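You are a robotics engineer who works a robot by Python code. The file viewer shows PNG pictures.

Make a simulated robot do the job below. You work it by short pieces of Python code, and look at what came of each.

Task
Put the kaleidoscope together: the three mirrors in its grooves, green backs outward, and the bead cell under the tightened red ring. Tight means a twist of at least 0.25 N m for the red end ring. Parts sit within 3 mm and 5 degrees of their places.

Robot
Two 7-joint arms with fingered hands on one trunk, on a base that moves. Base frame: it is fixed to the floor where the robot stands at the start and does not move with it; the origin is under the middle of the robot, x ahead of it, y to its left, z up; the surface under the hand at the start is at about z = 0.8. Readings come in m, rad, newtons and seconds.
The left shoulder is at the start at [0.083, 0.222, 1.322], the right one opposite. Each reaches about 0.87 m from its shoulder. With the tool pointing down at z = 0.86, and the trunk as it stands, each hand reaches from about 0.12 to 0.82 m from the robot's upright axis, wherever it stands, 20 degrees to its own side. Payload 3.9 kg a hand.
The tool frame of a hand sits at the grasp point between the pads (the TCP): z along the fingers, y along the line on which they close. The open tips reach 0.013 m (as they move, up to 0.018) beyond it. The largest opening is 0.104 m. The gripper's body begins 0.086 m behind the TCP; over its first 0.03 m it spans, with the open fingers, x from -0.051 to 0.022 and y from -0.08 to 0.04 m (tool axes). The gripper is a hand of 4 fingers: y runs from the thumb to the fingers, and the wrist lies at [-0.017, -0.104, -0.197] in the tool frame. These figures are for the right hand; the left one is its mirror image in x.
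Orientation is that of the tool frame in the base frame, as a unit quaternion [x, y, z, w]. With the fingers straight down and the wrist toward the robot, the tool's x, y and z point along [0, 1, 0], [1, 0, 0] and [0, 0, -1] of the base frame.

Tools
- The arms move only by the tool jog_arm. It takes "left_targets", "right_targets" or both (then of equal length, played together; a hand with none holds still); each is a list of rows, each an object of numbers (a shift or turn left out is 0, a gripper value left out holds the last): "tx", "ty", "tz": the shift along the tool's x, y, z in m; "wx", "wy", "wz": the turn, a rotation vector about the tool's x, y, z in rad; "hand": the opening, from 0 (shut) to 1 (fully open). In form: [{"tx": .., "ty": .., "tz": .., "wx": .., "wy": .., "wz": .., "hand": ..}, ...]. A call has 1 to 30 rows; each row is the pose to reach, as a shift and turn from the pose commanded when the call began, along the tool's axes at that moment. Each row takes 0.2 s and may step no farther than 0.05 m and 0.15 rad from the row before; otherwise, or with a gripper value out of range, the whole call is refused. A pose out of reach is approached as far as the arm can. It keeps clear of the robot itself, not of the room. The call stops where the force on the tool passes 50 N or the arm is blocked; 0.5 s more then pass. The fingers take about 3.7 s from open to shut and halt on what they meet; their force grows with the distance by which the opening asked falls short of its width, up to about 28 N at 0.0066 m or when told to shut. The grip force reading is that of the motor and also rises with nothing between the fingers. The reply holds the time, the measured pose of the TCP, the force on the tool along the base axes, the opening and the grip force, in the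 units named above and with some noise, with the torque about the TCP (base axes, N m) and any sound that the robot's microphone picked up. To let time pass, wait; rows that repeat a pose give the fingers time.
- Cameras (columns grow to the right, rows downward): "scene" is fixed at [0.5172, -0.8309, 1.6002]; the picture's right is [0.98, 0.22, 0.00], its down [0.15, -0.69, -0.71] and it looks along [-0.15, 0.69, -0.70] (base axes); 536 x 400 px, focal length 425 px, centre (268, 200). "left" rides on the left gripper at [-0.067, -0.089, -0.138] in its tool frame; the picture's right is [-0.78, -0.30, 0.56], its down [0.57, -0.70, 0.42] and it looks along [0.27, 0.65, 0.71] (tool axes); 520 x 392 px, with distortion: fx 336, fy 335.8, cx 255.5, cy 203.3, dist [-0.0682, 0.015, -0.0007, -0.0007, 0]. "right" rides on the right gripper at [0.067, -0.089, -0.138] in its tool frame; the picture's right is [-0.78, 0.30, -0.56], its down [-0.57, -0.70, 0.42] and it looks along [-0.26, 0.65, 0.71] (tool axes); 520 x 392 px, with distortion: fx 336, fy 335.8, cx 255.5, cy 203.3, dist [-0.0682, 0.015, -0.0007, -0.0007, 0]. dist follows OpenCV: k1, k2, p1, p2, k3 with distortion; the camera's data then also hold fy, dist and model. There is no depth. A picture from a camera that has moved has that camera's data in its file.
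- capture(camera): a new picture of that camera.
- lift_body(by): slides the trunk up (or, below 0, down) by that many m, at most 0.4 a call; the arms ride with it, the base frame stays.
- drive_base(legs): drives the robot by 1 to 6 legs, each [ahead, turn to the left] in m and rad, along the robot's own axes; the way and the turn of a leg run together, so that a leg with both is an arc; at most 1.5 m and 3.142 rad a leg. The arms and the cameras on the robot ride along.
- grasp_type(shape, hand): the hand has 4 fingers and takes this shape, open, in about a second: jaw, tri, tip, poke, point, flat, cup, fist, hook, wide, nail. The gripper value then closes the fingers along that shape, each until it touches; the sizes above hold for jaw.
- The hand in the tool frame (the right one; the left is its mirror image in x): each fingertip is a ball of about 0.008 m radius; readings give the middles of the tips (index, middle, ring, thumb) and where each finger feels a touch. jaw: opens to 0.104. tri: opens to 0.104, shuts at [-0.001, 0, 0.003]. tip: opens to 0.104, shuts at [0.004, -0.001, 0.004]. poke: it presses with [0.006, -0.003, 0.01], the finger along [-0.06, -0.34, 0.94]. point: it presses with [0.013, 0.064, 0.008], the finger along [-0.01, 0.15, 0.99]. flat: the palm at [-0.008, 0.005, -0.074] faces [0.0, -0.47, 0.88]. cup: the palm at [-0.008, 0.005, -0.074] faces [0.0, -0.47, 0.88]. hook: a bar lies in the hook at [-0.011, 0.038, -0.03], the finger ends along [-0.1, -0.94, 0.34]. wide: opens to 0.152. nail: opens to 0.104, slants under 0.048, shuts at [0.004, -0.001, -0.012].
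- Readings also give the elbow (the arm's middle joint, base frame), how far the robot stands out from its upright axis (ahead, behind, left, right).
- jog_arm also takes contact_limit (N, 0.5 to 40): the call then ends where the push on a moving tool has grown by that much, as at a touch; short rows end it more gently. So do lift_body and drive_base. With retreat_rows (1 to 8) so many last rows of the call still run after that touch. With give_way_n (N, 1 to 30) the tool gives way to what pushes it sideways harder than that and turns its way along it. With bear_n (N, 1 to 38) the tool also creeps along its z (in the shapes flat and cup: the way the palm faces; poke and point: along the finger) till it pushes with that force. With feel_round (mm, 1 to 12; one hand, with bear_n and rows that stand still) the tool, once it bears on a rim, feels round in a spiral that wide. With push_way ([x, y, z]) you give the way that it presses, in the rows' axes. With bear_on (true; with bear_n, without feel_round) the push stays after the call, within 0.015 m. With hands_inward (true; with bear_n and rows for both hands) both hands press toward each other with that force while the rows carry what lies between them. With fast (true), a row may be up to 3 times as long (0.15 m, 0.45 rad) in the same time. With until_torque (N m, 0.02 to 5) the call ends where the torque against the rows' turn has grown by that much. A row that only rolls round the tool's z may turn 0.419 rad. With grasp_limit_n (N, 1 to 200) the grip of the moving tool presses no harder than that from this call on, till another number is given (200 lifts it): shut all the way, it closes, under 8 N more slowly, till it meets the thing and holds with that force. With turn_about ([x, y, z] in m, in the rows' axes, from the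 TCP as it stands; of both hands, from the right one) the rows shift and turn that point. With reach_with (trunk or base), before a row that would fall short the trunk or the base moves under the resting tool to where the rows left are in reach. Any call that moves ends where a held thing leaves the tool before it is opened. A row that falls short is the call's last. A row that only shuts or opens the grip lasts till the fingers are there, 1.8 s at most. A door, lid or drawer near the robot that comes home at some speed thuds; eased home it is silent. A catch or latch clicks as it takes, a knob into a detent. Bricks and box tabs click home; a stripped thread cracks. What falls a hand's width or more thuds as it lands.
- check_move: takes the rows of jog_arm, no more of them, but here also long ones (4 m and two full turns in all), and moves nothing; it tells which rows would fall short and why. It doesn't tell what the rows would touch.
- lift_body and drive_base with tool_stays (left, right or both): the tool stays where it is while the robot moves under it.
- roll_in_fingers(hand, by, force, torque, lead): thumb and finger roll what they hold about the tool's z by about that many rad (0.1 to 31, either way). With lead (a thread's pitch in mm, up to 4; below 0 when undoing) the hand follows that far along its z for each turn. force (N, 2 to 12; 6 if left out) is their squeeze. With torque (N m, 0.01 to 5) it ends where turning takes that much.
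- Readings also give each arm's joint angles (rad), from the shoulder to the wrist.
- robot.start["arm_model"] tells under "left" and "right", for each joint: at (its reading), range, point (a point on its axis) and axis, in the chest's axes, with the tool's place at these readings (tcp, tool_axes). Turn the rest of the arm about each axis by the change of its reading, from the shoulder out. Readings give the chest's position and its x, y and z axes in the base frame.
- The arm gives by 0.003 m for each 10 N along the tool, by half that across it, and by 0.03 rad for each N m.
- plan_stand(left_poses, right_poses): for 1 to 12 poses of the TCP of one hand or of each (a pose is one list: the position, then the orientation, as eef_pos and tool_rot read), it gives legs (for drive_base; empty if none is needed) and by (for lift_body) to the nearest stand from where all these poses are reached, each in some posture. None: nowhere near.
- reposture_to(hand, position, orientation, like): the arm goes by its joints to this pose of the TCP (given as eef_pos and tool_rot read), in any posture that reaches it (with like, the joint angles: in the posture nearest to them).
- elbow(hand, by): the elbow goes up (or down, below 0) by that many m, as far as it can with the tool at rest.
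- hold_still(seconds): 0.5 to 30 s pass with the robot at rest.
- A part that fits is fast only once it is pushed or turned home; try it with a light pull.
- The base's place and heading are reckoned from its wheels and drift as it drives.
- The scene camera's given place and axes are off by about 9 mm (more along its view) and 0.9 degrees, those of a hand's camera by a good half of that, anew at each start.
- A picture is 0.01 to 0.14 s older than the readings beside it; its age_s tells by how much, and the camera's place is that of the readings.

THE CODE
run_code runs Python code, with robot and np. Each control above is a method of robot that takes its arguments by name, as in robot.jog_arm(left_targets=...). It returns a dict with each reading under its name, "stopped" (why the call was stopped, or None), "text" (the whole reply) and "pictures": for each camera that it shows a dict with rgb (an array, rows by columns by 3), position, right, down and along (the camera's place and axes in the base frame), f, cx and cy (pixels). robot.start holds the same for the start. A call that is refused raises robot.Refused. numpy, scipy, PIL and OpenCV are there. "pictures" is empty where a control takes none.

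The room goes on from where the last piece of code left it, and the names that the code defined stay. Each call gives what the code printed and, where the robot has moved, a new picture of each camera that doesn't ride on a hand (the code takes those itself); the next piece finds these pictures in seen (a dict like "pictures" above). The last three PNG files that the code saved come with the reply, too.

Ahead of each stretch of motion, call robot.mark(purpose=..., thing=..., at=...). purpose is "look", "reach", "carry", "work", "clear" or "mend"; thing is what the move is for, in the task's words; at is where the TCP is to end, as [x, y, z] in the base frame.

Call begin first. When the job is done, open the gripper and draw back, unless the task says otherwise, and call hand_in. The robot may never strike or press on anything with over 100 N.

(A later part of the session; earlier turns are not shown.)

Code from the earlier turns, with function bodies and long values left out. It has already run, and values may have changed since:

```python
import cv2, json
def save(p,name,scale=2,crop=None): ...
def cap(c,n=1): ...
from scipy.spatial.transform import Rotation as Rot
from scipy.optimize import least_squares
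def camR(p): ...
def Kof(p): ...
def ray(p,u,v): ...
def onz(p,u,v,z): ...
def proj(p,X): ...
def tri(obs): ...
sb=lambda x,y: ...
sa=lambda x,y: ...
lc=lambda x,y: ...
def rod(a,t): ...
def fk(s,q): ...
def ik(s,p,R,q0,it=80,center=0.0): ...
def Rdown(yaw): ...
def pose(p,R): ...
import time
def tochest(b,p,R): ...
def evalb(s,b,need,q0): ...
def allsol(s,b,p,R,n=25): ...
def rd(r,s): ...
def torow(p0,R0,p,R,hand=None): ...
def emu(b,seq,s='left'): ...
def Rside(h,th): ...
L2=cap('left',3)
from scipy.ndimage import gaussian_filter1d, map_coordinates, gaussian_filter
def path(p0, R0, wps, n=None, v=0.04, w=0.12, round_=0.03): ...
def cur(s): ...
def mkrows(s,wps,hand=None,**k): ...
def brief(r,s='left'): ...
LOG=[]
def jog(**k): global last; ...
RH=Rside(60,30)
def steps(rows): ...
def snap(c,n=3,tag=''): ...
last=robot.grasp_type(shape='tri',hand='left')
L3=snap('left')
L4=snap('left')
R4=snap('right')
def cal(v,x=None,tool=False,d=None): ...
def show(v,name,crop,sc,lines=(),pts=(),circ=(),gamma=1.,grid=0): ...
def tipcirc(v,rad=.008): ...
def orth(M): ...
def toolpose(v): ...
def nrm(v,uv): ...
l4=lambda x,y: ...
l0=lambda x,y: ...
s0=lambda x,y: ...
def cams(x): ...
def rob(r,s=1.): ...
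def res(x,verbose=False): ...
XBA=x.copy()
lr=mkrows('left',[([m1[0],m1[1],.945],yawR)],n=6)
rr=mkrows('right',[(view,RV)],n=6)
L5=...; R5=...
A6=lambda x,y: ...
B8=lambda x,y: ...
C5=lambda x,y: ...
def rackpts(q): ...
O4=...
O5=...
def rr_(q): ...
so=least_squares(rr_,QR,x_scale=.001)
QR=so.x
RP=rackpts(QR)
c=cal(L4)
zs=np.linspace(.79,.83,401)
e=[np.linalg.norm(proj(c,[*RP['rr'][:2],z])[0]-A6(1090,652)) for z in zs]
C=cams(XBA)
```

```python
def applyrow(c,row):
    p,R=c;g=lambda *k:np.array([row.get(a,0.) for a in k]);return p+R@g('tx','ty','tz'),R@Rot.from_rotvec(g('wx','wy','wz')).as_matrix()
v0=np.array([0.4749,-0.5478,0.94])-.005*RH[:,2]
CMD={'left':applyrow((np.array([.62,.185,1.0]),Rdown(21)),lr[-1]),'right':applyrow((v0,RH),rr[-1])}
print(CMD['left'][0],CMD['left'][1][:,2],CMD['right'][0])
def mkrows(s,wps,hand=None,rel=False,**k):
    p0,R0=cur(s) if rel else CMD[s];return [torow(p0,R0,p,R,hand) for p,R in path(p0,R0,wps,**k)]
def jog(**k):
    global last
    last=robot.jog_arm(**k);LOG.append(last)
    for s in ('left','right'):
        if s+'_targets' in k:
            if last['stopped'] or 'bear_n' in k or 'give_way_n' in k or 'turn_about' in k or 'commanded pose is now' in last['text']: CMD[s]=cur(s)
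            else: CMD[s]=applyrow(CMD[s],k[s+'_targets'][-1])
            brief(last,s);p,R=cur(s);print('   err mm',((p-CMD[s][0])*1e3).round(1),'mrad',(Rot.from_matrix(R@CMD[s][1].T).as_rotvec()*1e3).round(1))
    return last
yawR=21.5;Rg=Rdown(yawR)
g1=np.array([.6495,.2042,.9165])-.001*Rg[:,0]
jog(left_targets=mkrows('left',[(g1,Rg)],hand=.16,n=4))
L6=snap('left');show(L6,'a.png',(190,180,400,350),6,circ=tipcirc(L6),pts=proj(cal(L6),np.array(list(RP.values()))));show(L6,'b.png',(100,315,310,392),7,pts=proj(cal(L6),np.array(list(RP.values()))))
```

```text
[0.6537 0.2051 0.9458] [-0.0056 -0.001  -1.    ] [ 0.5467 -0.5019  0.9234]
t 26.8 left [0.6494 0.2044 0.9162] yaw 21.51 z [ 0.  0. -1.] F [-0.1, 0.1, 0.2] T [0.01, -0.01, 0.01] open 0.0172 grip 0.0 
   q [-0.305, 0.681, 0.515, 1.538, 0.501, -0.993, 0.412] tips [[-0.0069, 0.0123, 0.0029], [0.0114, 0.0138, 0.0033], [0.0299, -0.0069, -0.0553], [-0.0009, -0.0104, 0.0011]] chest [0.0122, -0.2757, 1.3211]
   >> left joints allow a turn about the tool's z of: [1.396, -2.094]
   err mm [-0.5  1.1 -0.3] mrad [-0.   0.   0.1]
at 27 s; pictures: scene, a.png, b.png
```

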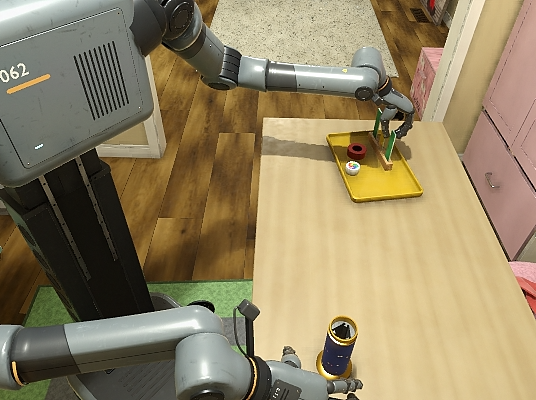

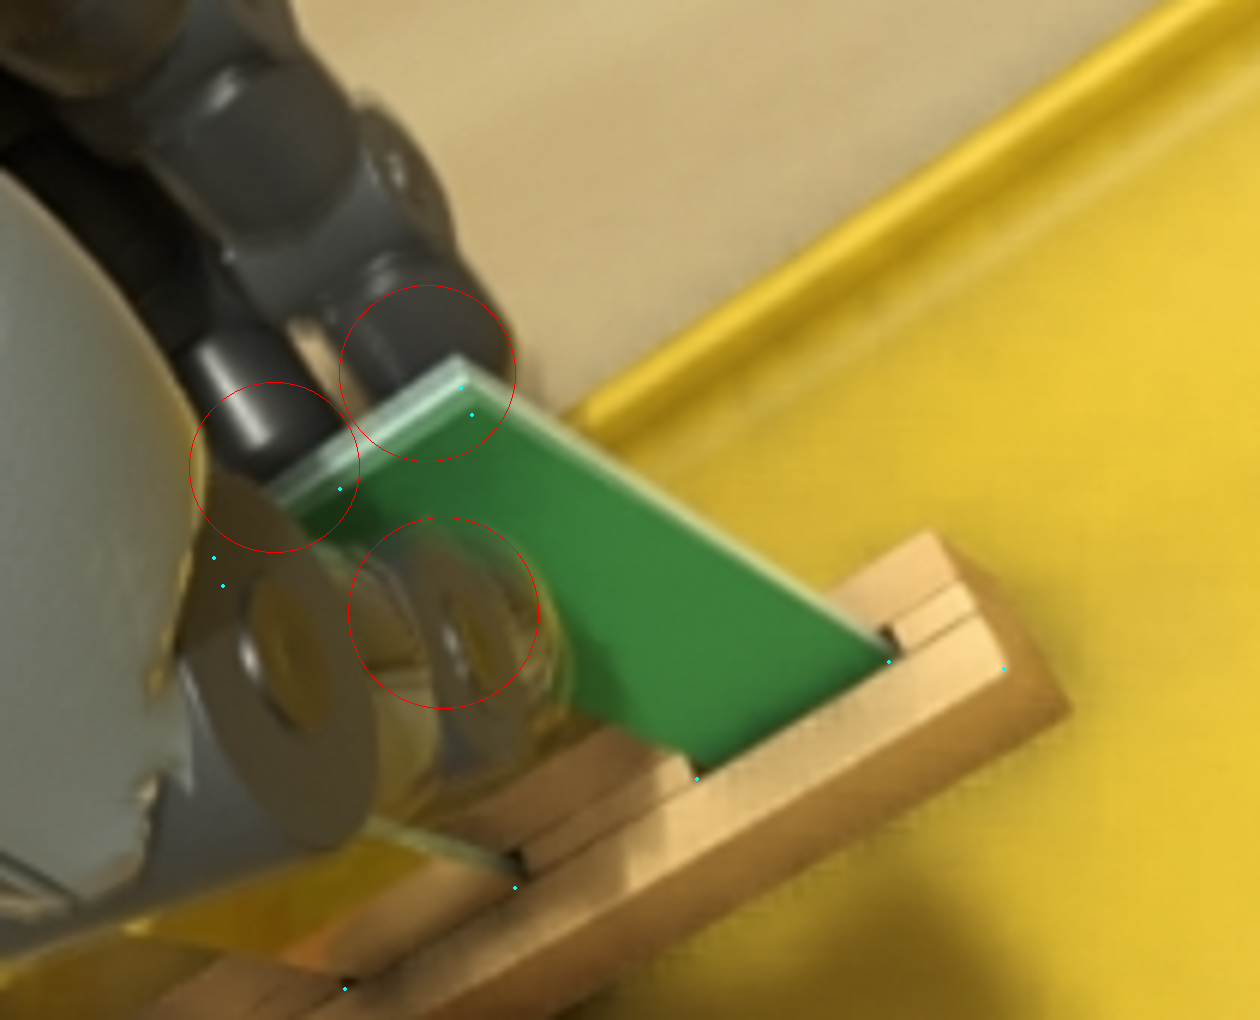

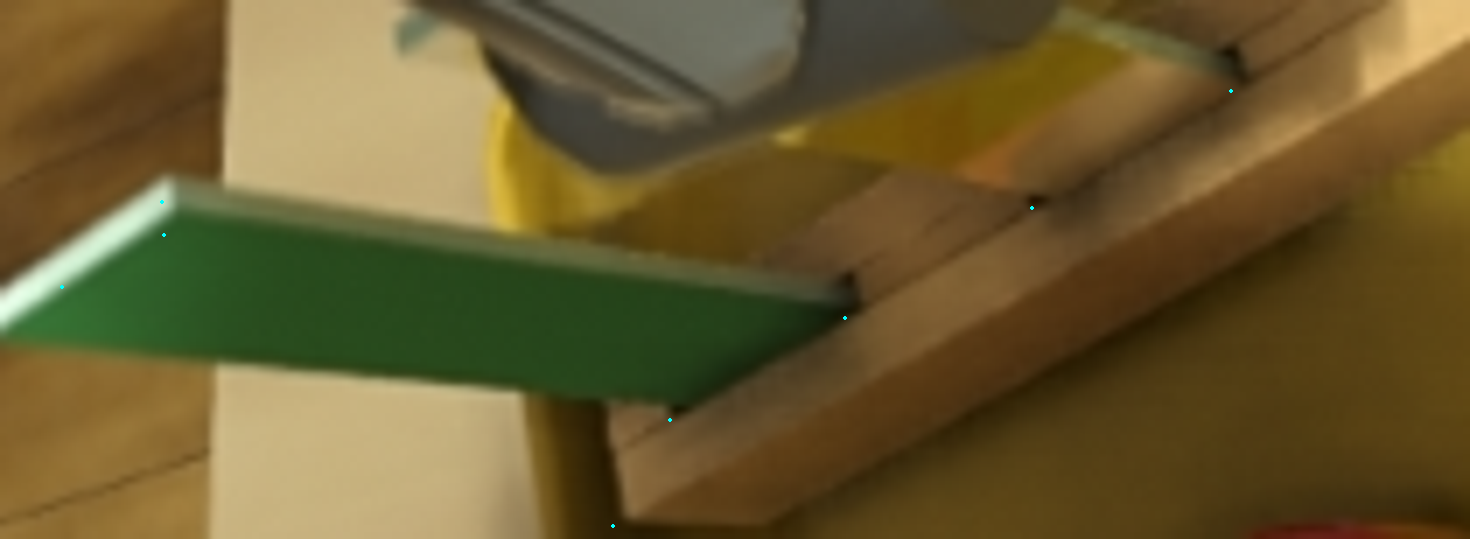

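```python
L6b=snap('left');show(L6b,'a.png',(190,180,400,350),6,circ=tipcirc(L6),pts=proj(cal(L6),np.array(list(RP.values()))));show(L6b,'b.png',(80,315,290,392),7,pts=proj(cal(L6),np.array(list(RP.values()))))
print(L6b['position'],L6['position'],L6b['std'],L6['std'])
```

```text
[0.5906 0.1106 1.0548] [0.5907 0.1106 1.0548] 2.411528015210008 4.767539950106725
at 27 s; pictures: a.png, b.png
```

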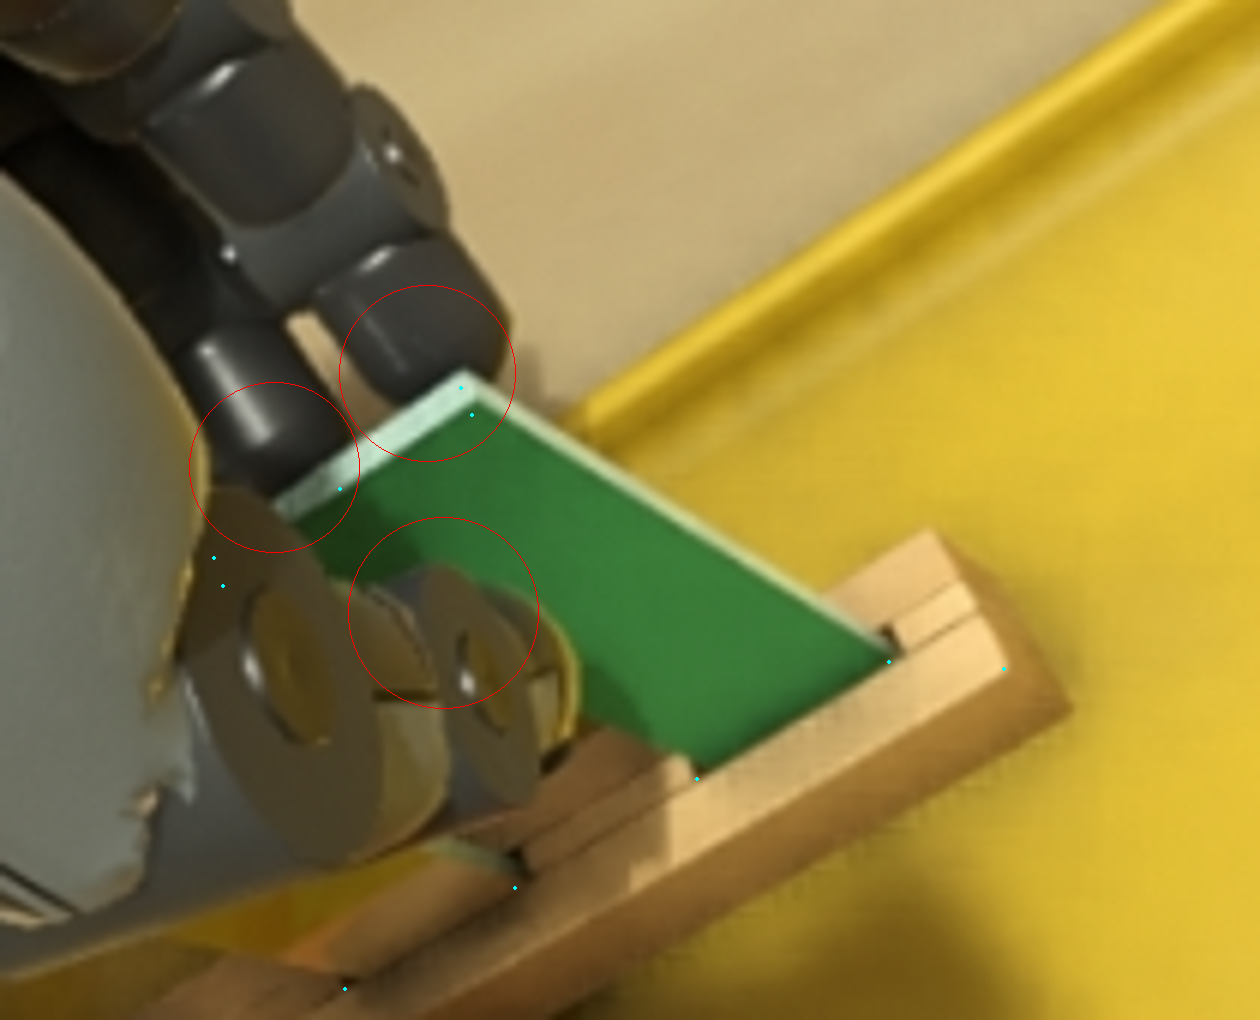

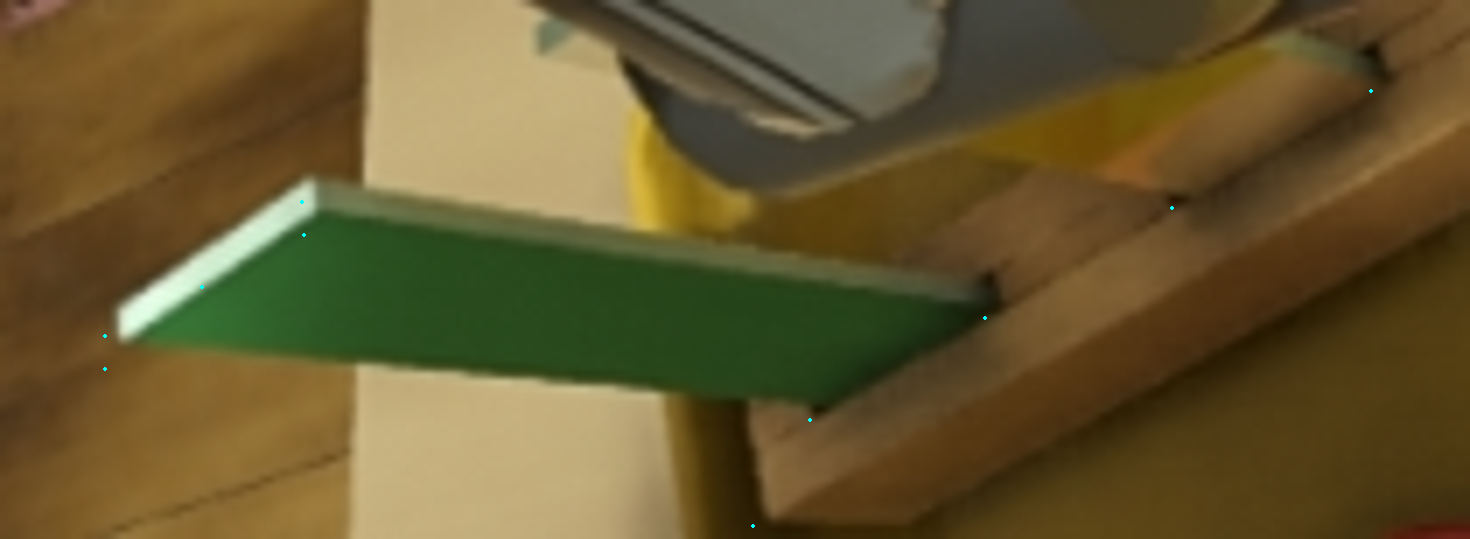

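```python
B7=lambda x,y:(80+x/7,315+y/7)
O6=dict(f1r=A6(893,657),f1l=A6(704,770),t1r=A6(474,398),t1rb=A6(464,367),f2r=B7(1380,82),f2l=B7(1185,200),f3r=B7(996,308),f3l=B7(826,407),t3r=B7(318,209),t3l=B7(121,342),t3rb=B7(314,175),t3lb=B7(117,308),rr=A6(1007,668),rl=B7(770,522))
def rr_(q):
    P_=rackpts(q);r=[]
    for v,O,d in((L4,O4,q[14:20]),(L5,O5,q[20:26]),(L6b,O6,q[26:32])):
        c=cal(v,d=d);r+=[(proj(c,P_[k])[0]-O[k])/.4 for k in O]
    r.append(q[14:]/np.array(([.0004]*3+[.0012]*3)*3));r.append(q[[9,10]]/.002);r.append(q[12:14]/.0007);return np.concatenate(r)
so=least_squares(rr_,np.r_[QR[:26],np.zeros(6)],x_scale=.001);QR=so.x
print(QR[:14],'\n',np.sqrt(np.diag(np.linalg.inv(so.jac.T@so.jac)))[:14],'\n',so.fun.round(1));RP=rackpts(QR);print(RP['c1'],RP['c2'],RP['c3'],np.degrees(QR[3]))
p,R=cur('left');print('mirror top in tool',R.T@(RP['c1']-p-QR[26:29]))
```

```text
[ 0.6477  0.2019  0.837   0.3795  0.0266  0.0534  0.0901  0.0242  0.0078 -0.0008 -0.0007  0.0029 -0.0003 -0.0006] 
 [0.0007 0.001  0.0026 0.0015 0.0003 0.0006 0.0012 0.0003 0.0002 0.0003 0.0003 0.0001 0.0002 0.0006] 
 [-1.2  0.9  1.4 -0.4 -0.7 -1.4 -0.5 -0.8 -0.1  0.   0.8  0.1 -0.9  0.3  0.7 -0.7 -0.7  2.2  0.9  0.9 -0.9  0.5  1.1 -0.1 -1.  -0.1 -0.4 -0.8  1.4
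  0.5 -0.7  0.8  0.6  0.5  1.7  0.9  0.3 -0.9 -1.   0.6  0.8 -2.1 -0.2 -1.7  0.4  1.   0.2 -1.3 -0.3 -0.1  1.2  0.5  0.5  1.8 -0.3 -0.7 -0.9 -1.
 -0.  -0.3 -1.2  0.4 -0.5  0.6 -0.7  1.   0.2  0.8  0.6  1.3  0.6 -1.8 -1.1 -1.6 -0.5  0.9 -0.   0.1  0.8  0.3  2.8 -1.3 -0.5 -1.2  1.2 -0.7 -2.3
  0.4  0.5  1.4 -2.   0.6 -0.4 -0.3 -0.4 -0.8]
[0.6484 0.2019 0.927 ] [0.6292 0.2521 0.927 ] [0.6091 0.3009 0.927 ] 21.742797568347783
mirror top in tool [-0.0024 -0.0011 -0.0107]
at 27 s; pictures: none, as the robot has not moved
```

```python
jog(left_targets=[dict(tx=-.0038,tz=-.003),dict(tx=-.0038,tz=-.003),dict(tx=-.0038,tz=-.003,hand=0.)],grasp_limit_n=15)
time.sleep(.5)
L7=snap('left');show(L7,'a.png',(190,180,400,350),6,circ=tipcirc(L7),pts=proj(cal(L7),np.array(list(RP.values()))))
```

```text
t 29.6 left [0.6498 0.2003 0.9196] yaw 21.44 z [ 0.001 -0.003 -1.   ] F [-0.2, 0.0, -0.8] T [0.04, -0.01, -0.03] open 0.0001 grip 15.4 
   q [-0.305, 0.681, 0.513, 1.55, 0.494, -1.004, 0.419] tips [[-0.0073, 0.007, 0.0044], [0.0107, 0.0062, 0.0046], [0.0301, -0.0073, -0.0588], [0.0005, -0.008, 0.0028]] chest [0.0122, -0.2755, 1.3211]
   >> left_mean force: [0.32, -0.22, 0.15]
   >> left_touch: [[-0.0064, 0.0011, 0.0039], [0.0117, 0.0003, 0.0051], -, [-0.0005, -0.0013, 0.0036]]
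   >> right_mean force: [0.16, 0.02, 0.07]
   >> left joints allow a turn about the tool's z of: [1.571, -2.094]
   err mm [-1.5  0.6  0.1] mrad [-2.8 -0.5 -1. ]
at 30 s; pictures: scene, a.png
```

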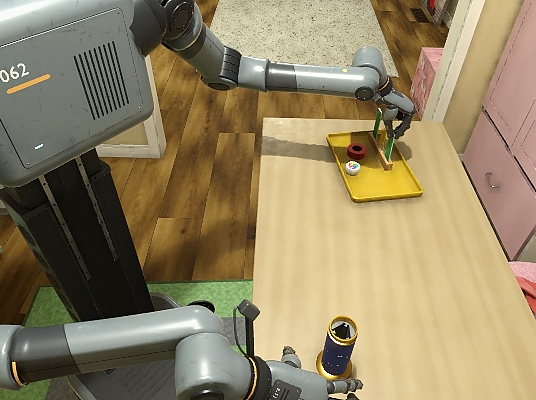

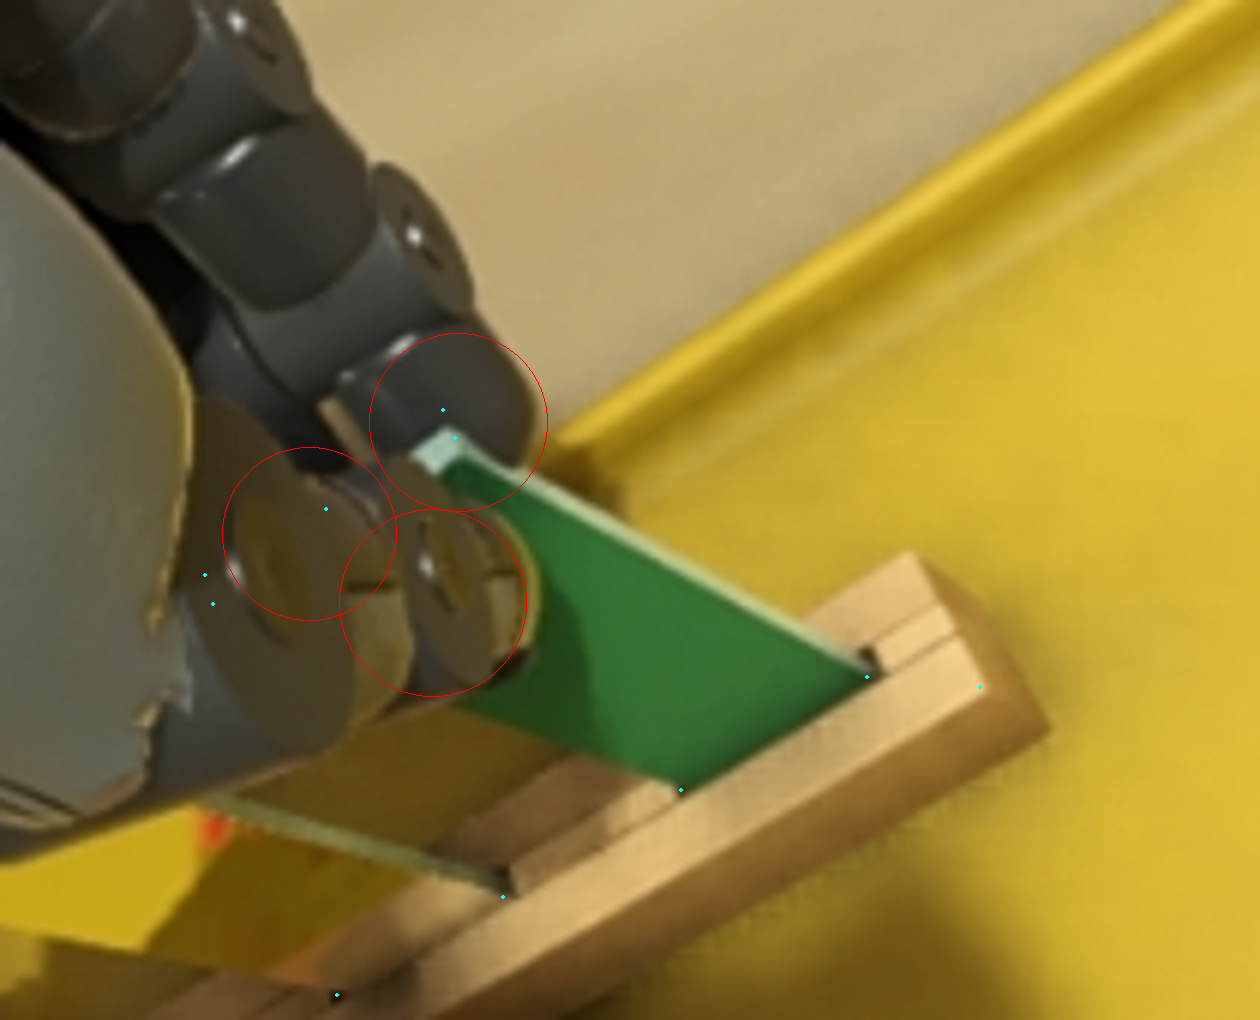

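```python
G=dict(Ri=.0205,Ro=.0235,hi=.013,dw=.0122,hl=.014,gw=.0036,lip=.0095,Rb=.0245,hc=.014,Rc=.025,hb=.131,Rf=.034,hf=.137)
GK=list(G)
def circ3(c,r,z,a): return np.c_[c[0]+r*np.cos(a),c[1]+r*np.sin(a),np.full(len(a),z)],np.c_[-np.sin(a),np.cos(a),0*a]
def seg3(a,b,n,m=.08):
    t=np.linspace(m,1-m,n)[:,None];d=(b-a)/np.linalg.norm(b-a);return a+(b-a)*t,np.tile(d,(n,1))
def tubeedges(tp,g,cp,vis=False):
    c=tp[:2];zt=tp[2];az=np.arctan2(cp[1]-c[1],cp[0]-c[0]);D=np.hypot(cp[0]-c[0],cp[1]-c[1]);E={}
    A=lambda a,b,n:az+np.radians(np.linspace(a,b,n))
    E['rimo']=circ3(c,g['Ro'],zt,A(80,280,30))
    E['rimi']=circ3(c,g['Ri'],zt,A(-48,48,20))
    E['ins']=circ3(c,g['Ri'],zt-g['hi'],A(120,240,24))
    E['col']=circ3(c,g['Rc'],zt-g['hc'],A(-60,60,20))
    E['bb']=circ3(c,g['Rb'],zt-g['hb'],A(-65,65,16))
    E['fl']=circ3(c,g['Rf'],zt-g['hf'],A(-100,100,24))
    for s in(-1,1):
        a=az+s*np.arccos(g['Rb']/D);p=c+g['Rb']*np.array([np.cos(a),np.sin(a)])
        E['sil%d'%s]=seg3(np.r_[p,zt-g['hc']-.012],np.r_[p,zt-g['hb']],20,.03)
    for k in range(3):
        a=tp[3]+k*2*np.pi/3;n=np.array([np.cos(a),np.sin(a),0]);u=np.array([-n[1],n[0],0]);o=np.r_[c,zt-g['hi']]
        E['w%d'%k]=seg3(o+g['dw']*n-g['hl']*u,o+g['dw']*n+g['hl']*u,20)
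        for s in(-1,1):
            E['we%d%d'%(k,s)]=seg3(o+g['dw']*n+s*g['hl']*u,o+(g['dw']-g['gw'])*n+s*g['hl']*u,3,.35)
            E['wl%d%d'%(k,s)]=seg3(o+(g['dw']-g['gw'])*n+s*g['hl']*u,o+(g['dw']-g['gw'])*n+s*g['lip']*u,3,.3)
    if not vis:return E
    V={}
    for k,(X,t) in E.items():
        V[k]=np.ones(len(X),bool)
        if k[0]=='w' or k=='ins':
            Y=X+(cp-X)*((zt-X[:,2])/(cp[2]-X[:,2]))[:,None];V[k]=np.linalg.norm(Y[:,:2]-c,axis=1)<g['Ri']-.0015
    return E,V
def findedge(v,c,X,t,rng_=2.5,ch=None,thr=6):
    if 'sm' not in v: v['sm']=gaussian_filter(v['rgb'].astype(float),(.4,.4,0))
    u=proj(c,X);d=proj(c,X+1e-4*t)-u;d/=np.linalg.norm(d,axis=1)[:,None];n=np.c_[-d[:,1],d[:,0]]
    s=np.arange(-rng_-1,rng_+1.01,.1);Q=u[:,None,:]+s[None,:,None]*n[:,None,:]
    if 'spl' not in v:
        from scipy.ndimage import spline_filter
        v['spl']=[spline_filter(v['sm'][...,k]) for k in range(3)]
    I=np.stack([map_coordinates(v['spl'][k],[Q[...,1]-.5,Q[...,0]-.5],order=3,prefilter=False,mode='nearest') for k in range(3)],-1)
    g=np.gradient(I,.1,axis=1);m=np.linalg.norm(g,axis=2) if ch is None else np.abs(g@np.array(ch))
    pk=np.zeros_like(m,bool);pk[:,1:-1]=(m[:,1:-1]>=m[:,2:])&(m[:,1:-1]>m[:,:-2]);pk&=(np.abs(s)<=rng_)[None]
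    sc=np.where(pk,m*np.exp(-.5*(s/rng_)**2),0);j=sc.argmax(1)
    ok=(sc.max(1)>thr)&(u[:,0]>3)&(u[:,0]<v['rgb'].shape[1]-3)&(u[:,1]>3)&(u[:,1]<v['rgb'].shape[0]-3)
    return u+s[j][:,None]*n,n,ok
def inpoly(poly,u,m=0): 
    poly=np.array(poly,np.float32);return np.array([cv2.pointPolygonTest(poly,(float(a),float(b)),True)>-m for a,b in u])
CH={'ins':(-.5,-.3,1.),'rimo':(0,0,1.),'fl':(0,0,1.)}
def tubeobs(v,c,tp,g,rng_,masks=()):
    E,V=tubeedges(tp,g,c['position'],True);O={}
    for k,(X,t) in E.items():
        u,n,ok=findedge(v,c,X,t,rng_,CH.get(k));ok&=V[k]
        for m in masks: ok&=~inpoly(m,u,2)
        O[k]=(u,n,ok)
    return O
def eres(c,E,O):
    ks=[k for k in O if O[k][2].any()]
    if not ks:return np.zeros(0)
    X=np.concatenate([E[k][0][O[k][2]] for k in ks]);u=np.concatenate([O[k][0][O[k][2]] for k in ks]);n=np.concatenate([O[k][1][O[k][2]] for k in ks])
    return ((proj(c,X)-u)*n).sum(1)
def tubelines(c,tp,g):
    E=tubeedges(tp,g,c['position']);return [proj(c,X) for X,t in E.values()]
c=cal(R5);a,b=onz(c,70+345/9,170+425/9,.927),onz(c,70+767/9,170+315/9,.927);print(a,b,np.linalg.norm(a-b),np.degrees(np.arctan2(*(a-b)[[1,0]]))-90)
print(tri([(cal(R4),100,232),(c,70+470/9,170+383/9)]))
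tp1=np.array([.5715,-.4298,.9403,np.radians(13)]);tp0=np.array([.5104,-.4864,.9402,np.radians(12)])
show(R5,'a.png',(60,165,250,380),5,lines=tubelines(c,tp1,G));show(L2,'b.png',(380,265,465,348),11,lines=tubelines(cal(L2),tp0,G));show(R4,'c.png',(60,195,240,365),5,lines=tubelines(cal(R4),tp1,G))
```

```text
[ 0.5848 -0.4125  0.927 ] [ 0.5908 -0.4396  0.927 ] 0.02773489834456986 12.34199797165229
(array([ 0.5752, -0.4274,  0.9385]), [np.float64(0.00045597816512015323), np.float64(0.0004559781651202542)])
at 30 s; pictures: a.png, b.png, c.png
```

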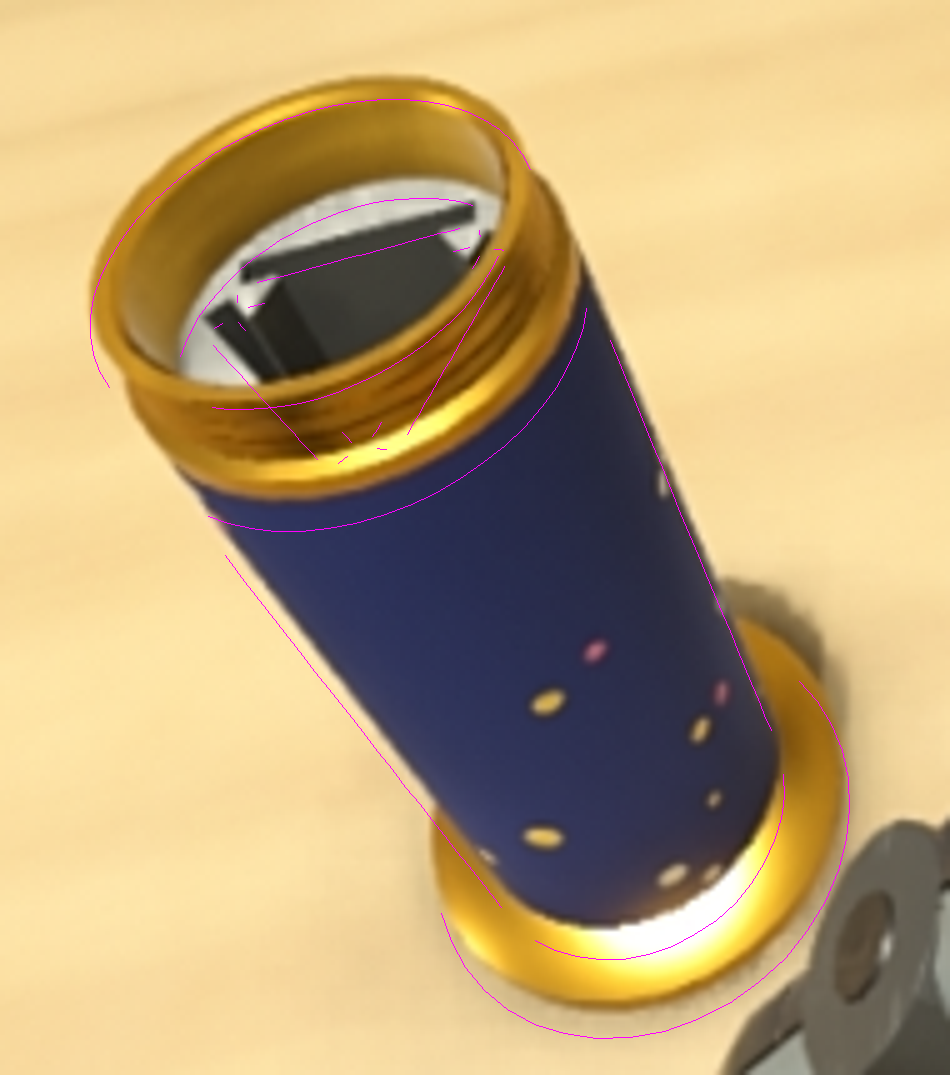

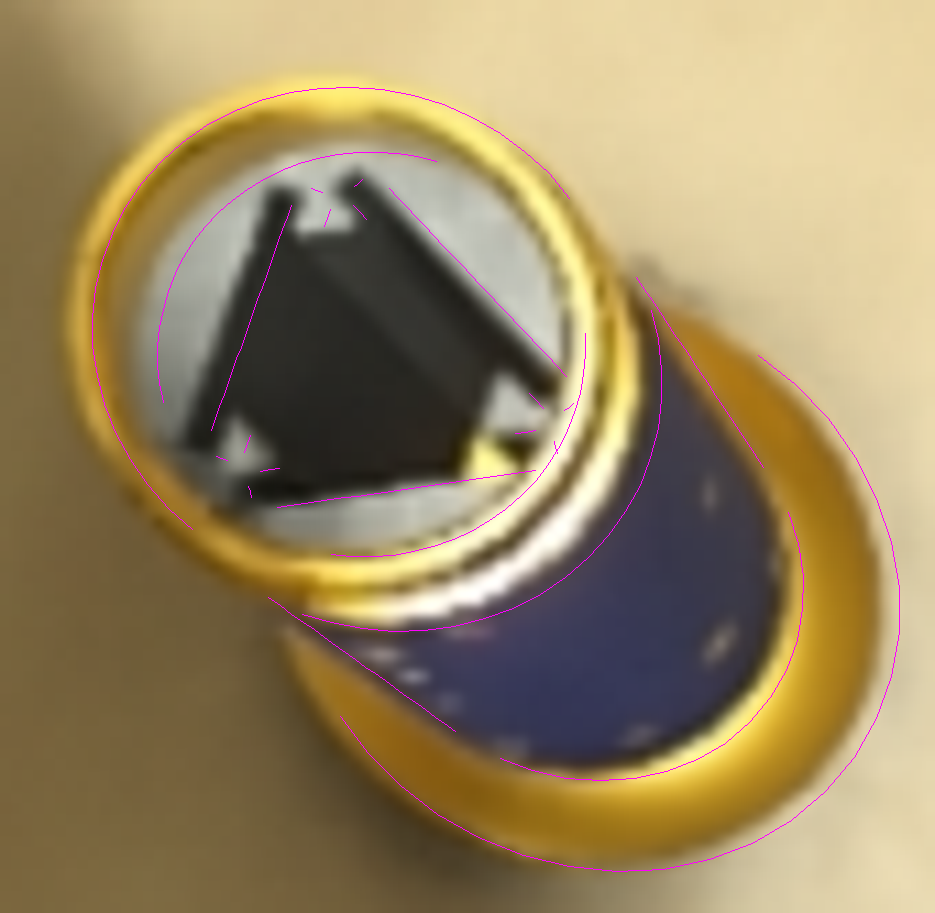

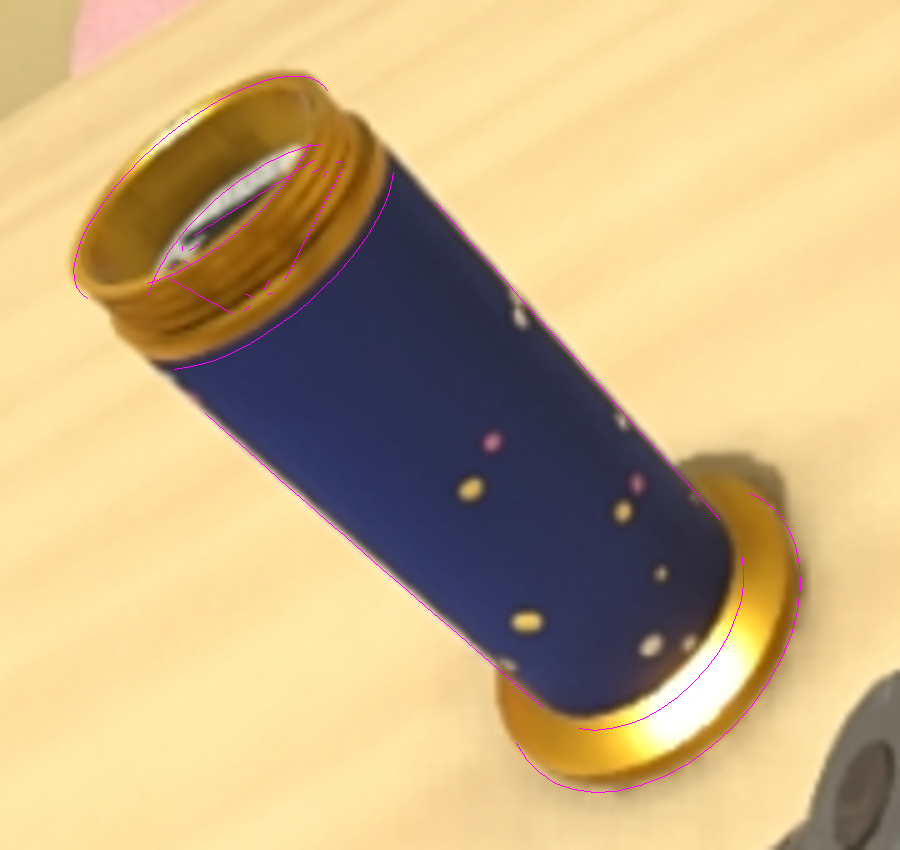

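```python
tp1=np.array([.5752,-.4274,.9385,np.radians(12.5)]);tp0=np.array([.512,-.4858,.9385,np.radians(11)])
G.update(hc=.0125,hb=.127,hf=.134,dw=.0124)
FV=[(R4,1),(R5,1),(L2,0),(L3,0)]
x=np.r_[[G[k] for k in GK],tp1,tp0[[0,1,3]],np.zeros(6*len(FV))];x0=x.copy()
sg=np.r_[[.003]*13,.01,.01,.01,.1,.01,.01,.1,([.0008]*3+[.002]*3)*len(FV)]
def unp(x):
    g=dict(zip(GK,x[:13]));return g,[np.r_[x[17:19],x[15],x[19]],x[13:17]],[cal(v,d=x[20+6*i:26+6*i]) for i,(v,_) in enumerate(FV)]
for rg in (3,2.5,2,1.5,1.2,1):
    g,tps,cs=unp(x);Os=[tubeobs(v,c,tps[j],g,rg if v['cam']=='right' else min(rg,1.5)) for (v,j),c in zip(FV,cs)]
    def f(x):
        g,tps,cs=unp(x);return np.concatenate([rob(eres(c,tubeedges(tps[j],g,c['position']),O)/.3,1.5) for (v,j),c,O in zip(FV,cs,Os)]+[(x-x0)/sg])
    so=least_squares(f,x,x_scale=sg,max_nfev=12);x=so.x
g,tps,cs=unp(x);print({k:round(1e3*v,2) for k,v in g.items()},tps,np.degrees([tps[0][3],tps[1][3]]),'\n',x[20:].reshape(-1,6))
for (v,j),c,O in zip(FV,cs,Os):
    E=tubeedges(tps[j],g,c['position']);print({k:(round(float(np.median(e)),2),round(float(e.std()),2)) for k in O if O[k][2].any() for e in [eres(c,E,{k:O[k]})]})
def opts(O): return np.concatenate([u[ok] for u,n,ok in O.values()])
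show(R5,'a.png',(70,170,190,280),9,lines=tubelines(cs[1],tps[1],g),pts=opts(Os[1]));show(L2,'b.png',(380,265,465,348),11,lines=tubelines(cs[2],tps[0],g),pts=opts(Os[2]));show(R4,'c.png',(60,195,240,365),5,lines=tubelines(cs[0],tps[1],g),pts=opts(Os[0]))
```

```text
{'Ri': np.float64(21.13), 'Ro': np.float64(23.58), 'hi': np.float64(13.91), 'dw': np.float64(12.83), 'hl': np.float64(13.91), 'gw': np.float64(3.58), 'lip': np.float64(9.52), 'Rb': np.float64(24.9), 'hc': np.float64(14.49), 'Rc': np.float64(24.64), 'hb': np.float64(130.02), 'Rf': np.float64(34.01), 'hf': np.float64(139.94)} [array([ 0.5116, -0.4854,  0.94  ,  0.2168]), array([ 0.5758, -0.4278,  0.94  ,  0.2219])] [12.4196 12.7165] 
 [[ 0.0001 -0.0005  0.0002  0.0023  0.0001 -0.0006]
 [-0.0001  0.0005  0.0002  0.0007  0.0065  0.0003]
 [-0.     -0.0001 -0.0002  0.0019  0.0026  0.    ]
 [ 0.      0.0001 -0.0002  0.002   0.0022 -0.    ]]
{'rimo': (0.08, 0.29), 'rimi': (-0.01, 0.42), 'ins': (-0.0, 0.09), 'col': (-0.0, 0.12), 'bb': (-0.01, 0.17), 'fl': (-0.13, 0.53), 'sil-1': (0.1, 0.16), 'sil1': (-0.1, 0.11), 'w0': (0.09, 0.11), 'we01': (-0.21, 0.08), 'wl01': (0.11, 0.16)}
{'rimo': (-0.11, 0.16), 'rimi': (-0.1, 0.18), 'ins': (0.31, 0.15), 'col': (-0.02, 0.21), 'bb': (-0.08, 0.16), 'fl': (0.1, 0.25), 'sil-1': (0.01, 0.17), 'sil1': (0.09, 0.19), 'w0': (-0.1, 0.12), 'we0-1': (-0.1, 0.05), 'wl0-1': (-0.0, 0.05), 'we01': (-0.0, 0.05), 'wl01': (0.1, 0.0), 'w1': (-0.0, 0.06), 'we1-1': (0.2, 0.05), 'wl1-1': (-0.0, 0.05)}
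{'rimo': (-0.04, 0.32), 'rimi': (-0.4, 0.18), 'ins': (0.21, 0.25), 'col': (0.05, 0.2), 'bb': (0.0, 0.19), 'fl': (-0.0, 0.24), 'sil-1': (0.0, 0.08), 'sil1': (0.06, 0.13), 'w0': (-0.09, 0.12), 'we0-1': (-0.08, 0.05), 'wl0-1': (-0.19, 0.08), 'we01': (0.11, 0.05), 'wl01': (-0.21, 0.08), 'w1': (0.1, 0.25), 'we1-1': (0.19, 0.12), 'wl1-1': (0.1, 0.08), 'wl11': (-0.19, 0.12), 'w2': (0.17, 0.06), 'wl2-1': (-0.12, 0.0), 'we21': (0.1, 0.0), 'wl21': (-0.07, 0.0)}
{'rimo': (0.04, 0.32), 'rimi': (-0.35, 0.15), 'ins': (0.21, 0.19), 'col': (0.1, 0.12), 'bb': (0.01, 0.2), 'fl': (-0.09, 0.21), 'sil-1': (-0.0, 0.08), 'sil1': (-0.0, 0.18), 'w0': (-0.09, 0.1), 'we0-1': (-0.09, 0.05), 'wl0-1': (-0.19, 0.0), 'we01': (0.1, 0.0), 'wl01': (-0.01, 0.12), 'w1': (0.1, 0.2), 'we1-1': (-0.01, 0.08), 'wl1-1': (0.09, 0.0), 'wl11': (-0.19, 0.12), 'w2': (0.09, 0.06), 'wl2-1': (0.09, 0.05), 'we21': (-0.1, 0.05), 'wl21': (0.11, 0.05)}
at 30 s; pictures: a.png, b.png, c.png
```

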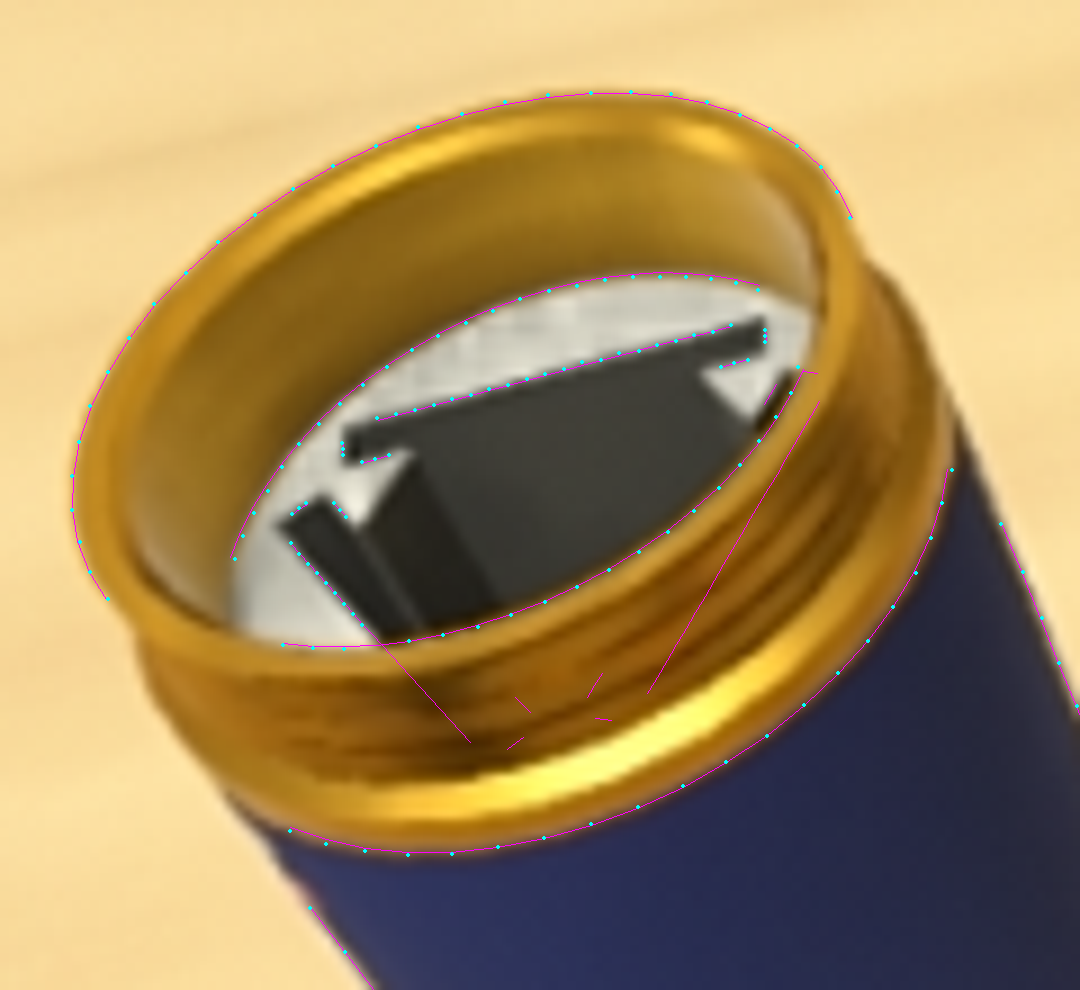

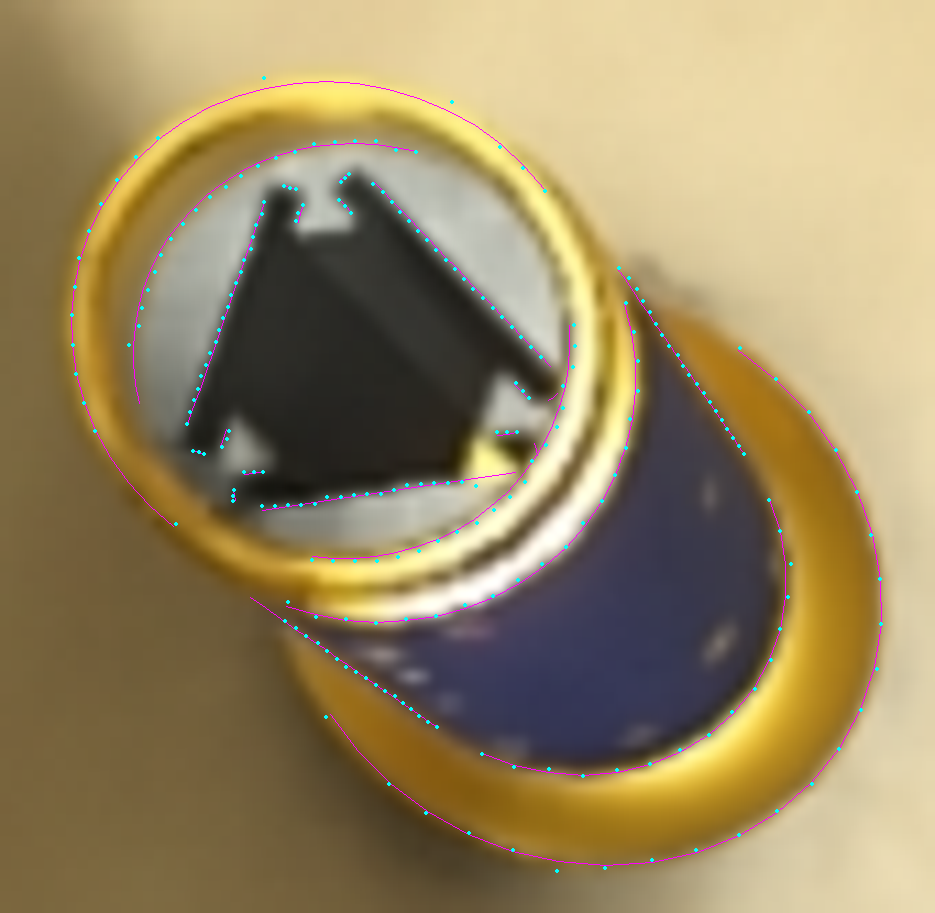

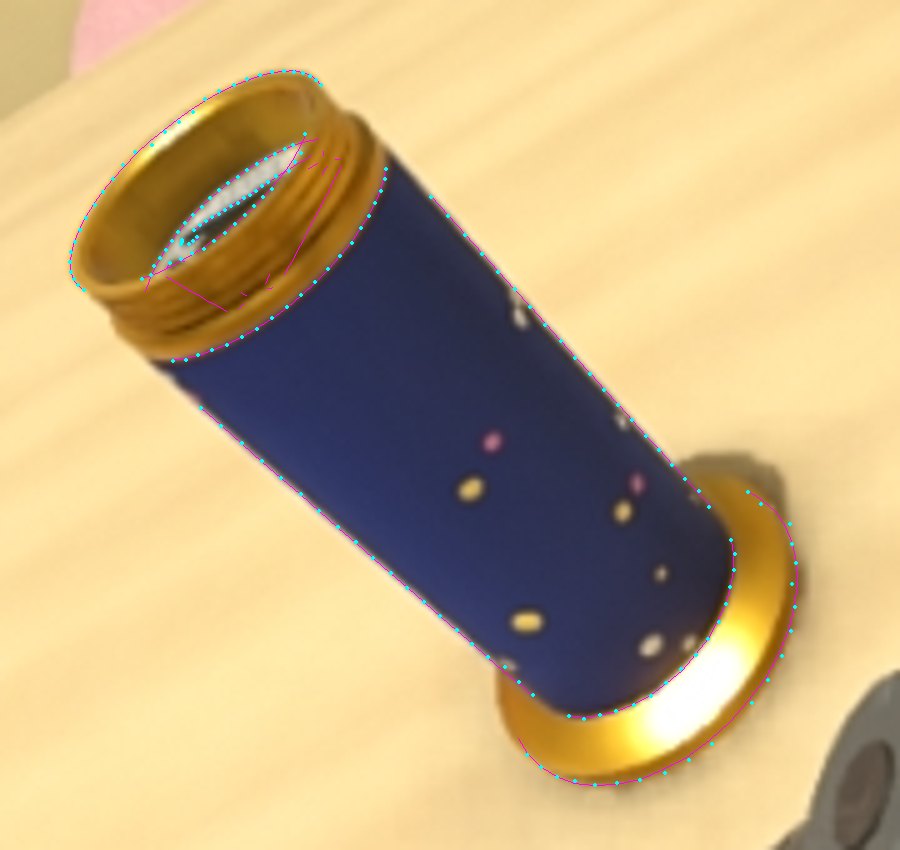

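```python
G=dict(g);TP=tps[1].copy();dR5=x[26:32].copy()
def groove(tp,k):
    a=tp[3]+k*2*np.pi/3;n=np.array([np.cos(a),np.sin(a),0]);return np.r_[tp[:2],tp[2]-G['hi']]+n*(G['dw']-G['gw']/2),np.degrees(a)
gp,ga=groove(TP,1);print(gp,ga)
robot.mark(purpose='carry',thing='first mirror',at=[float(gp[0]),float(gp[1]),0.956])
jog(left_targets=[dict(tz=-z) for z in (.003,.010,.02,.032,.044,.05)])
L8=snap('left');show(L8,'a.png',(190,180,400,350),6)
```

```text
[ 0.5683 -0.4197  0.9261] 132.71649319743443
t 31.2 left [0.6485 0.1991 0.9703] yaw 21.60 z [ 0.002 -0.001 -1.   ] F [-0.3, 0.2, 0.6] T [-0.01, 0.03, 0.01] open 0.0001 grip 15.1 
   q [-0.333, 0.723, 0.576, 1.658, 0.539, -1.124, 0.431] tips [[-0.0073, 0.007, 0.0044], [0.0106, 0.0057, 0.0038], [0.03, -0.004, -0.0651], [-0.0005, -0.0067, 0.0031]] chest [0.0121, -0.2755, 1.3211]
   >> left_touch: [[-0.008, 0.0022, 0.0032], [0.0112, 0.0008, 0.0037], -, [0.0008, -0.0024, 0.0025]]
   >> left joints allow a turn about the tool's z of: [1.745, -2.443]
   err mm [-2.8 -0.6  0.8] mrad [-1.1 -1.7  1.8]
at 31 s; pictures: scene, a.png
```

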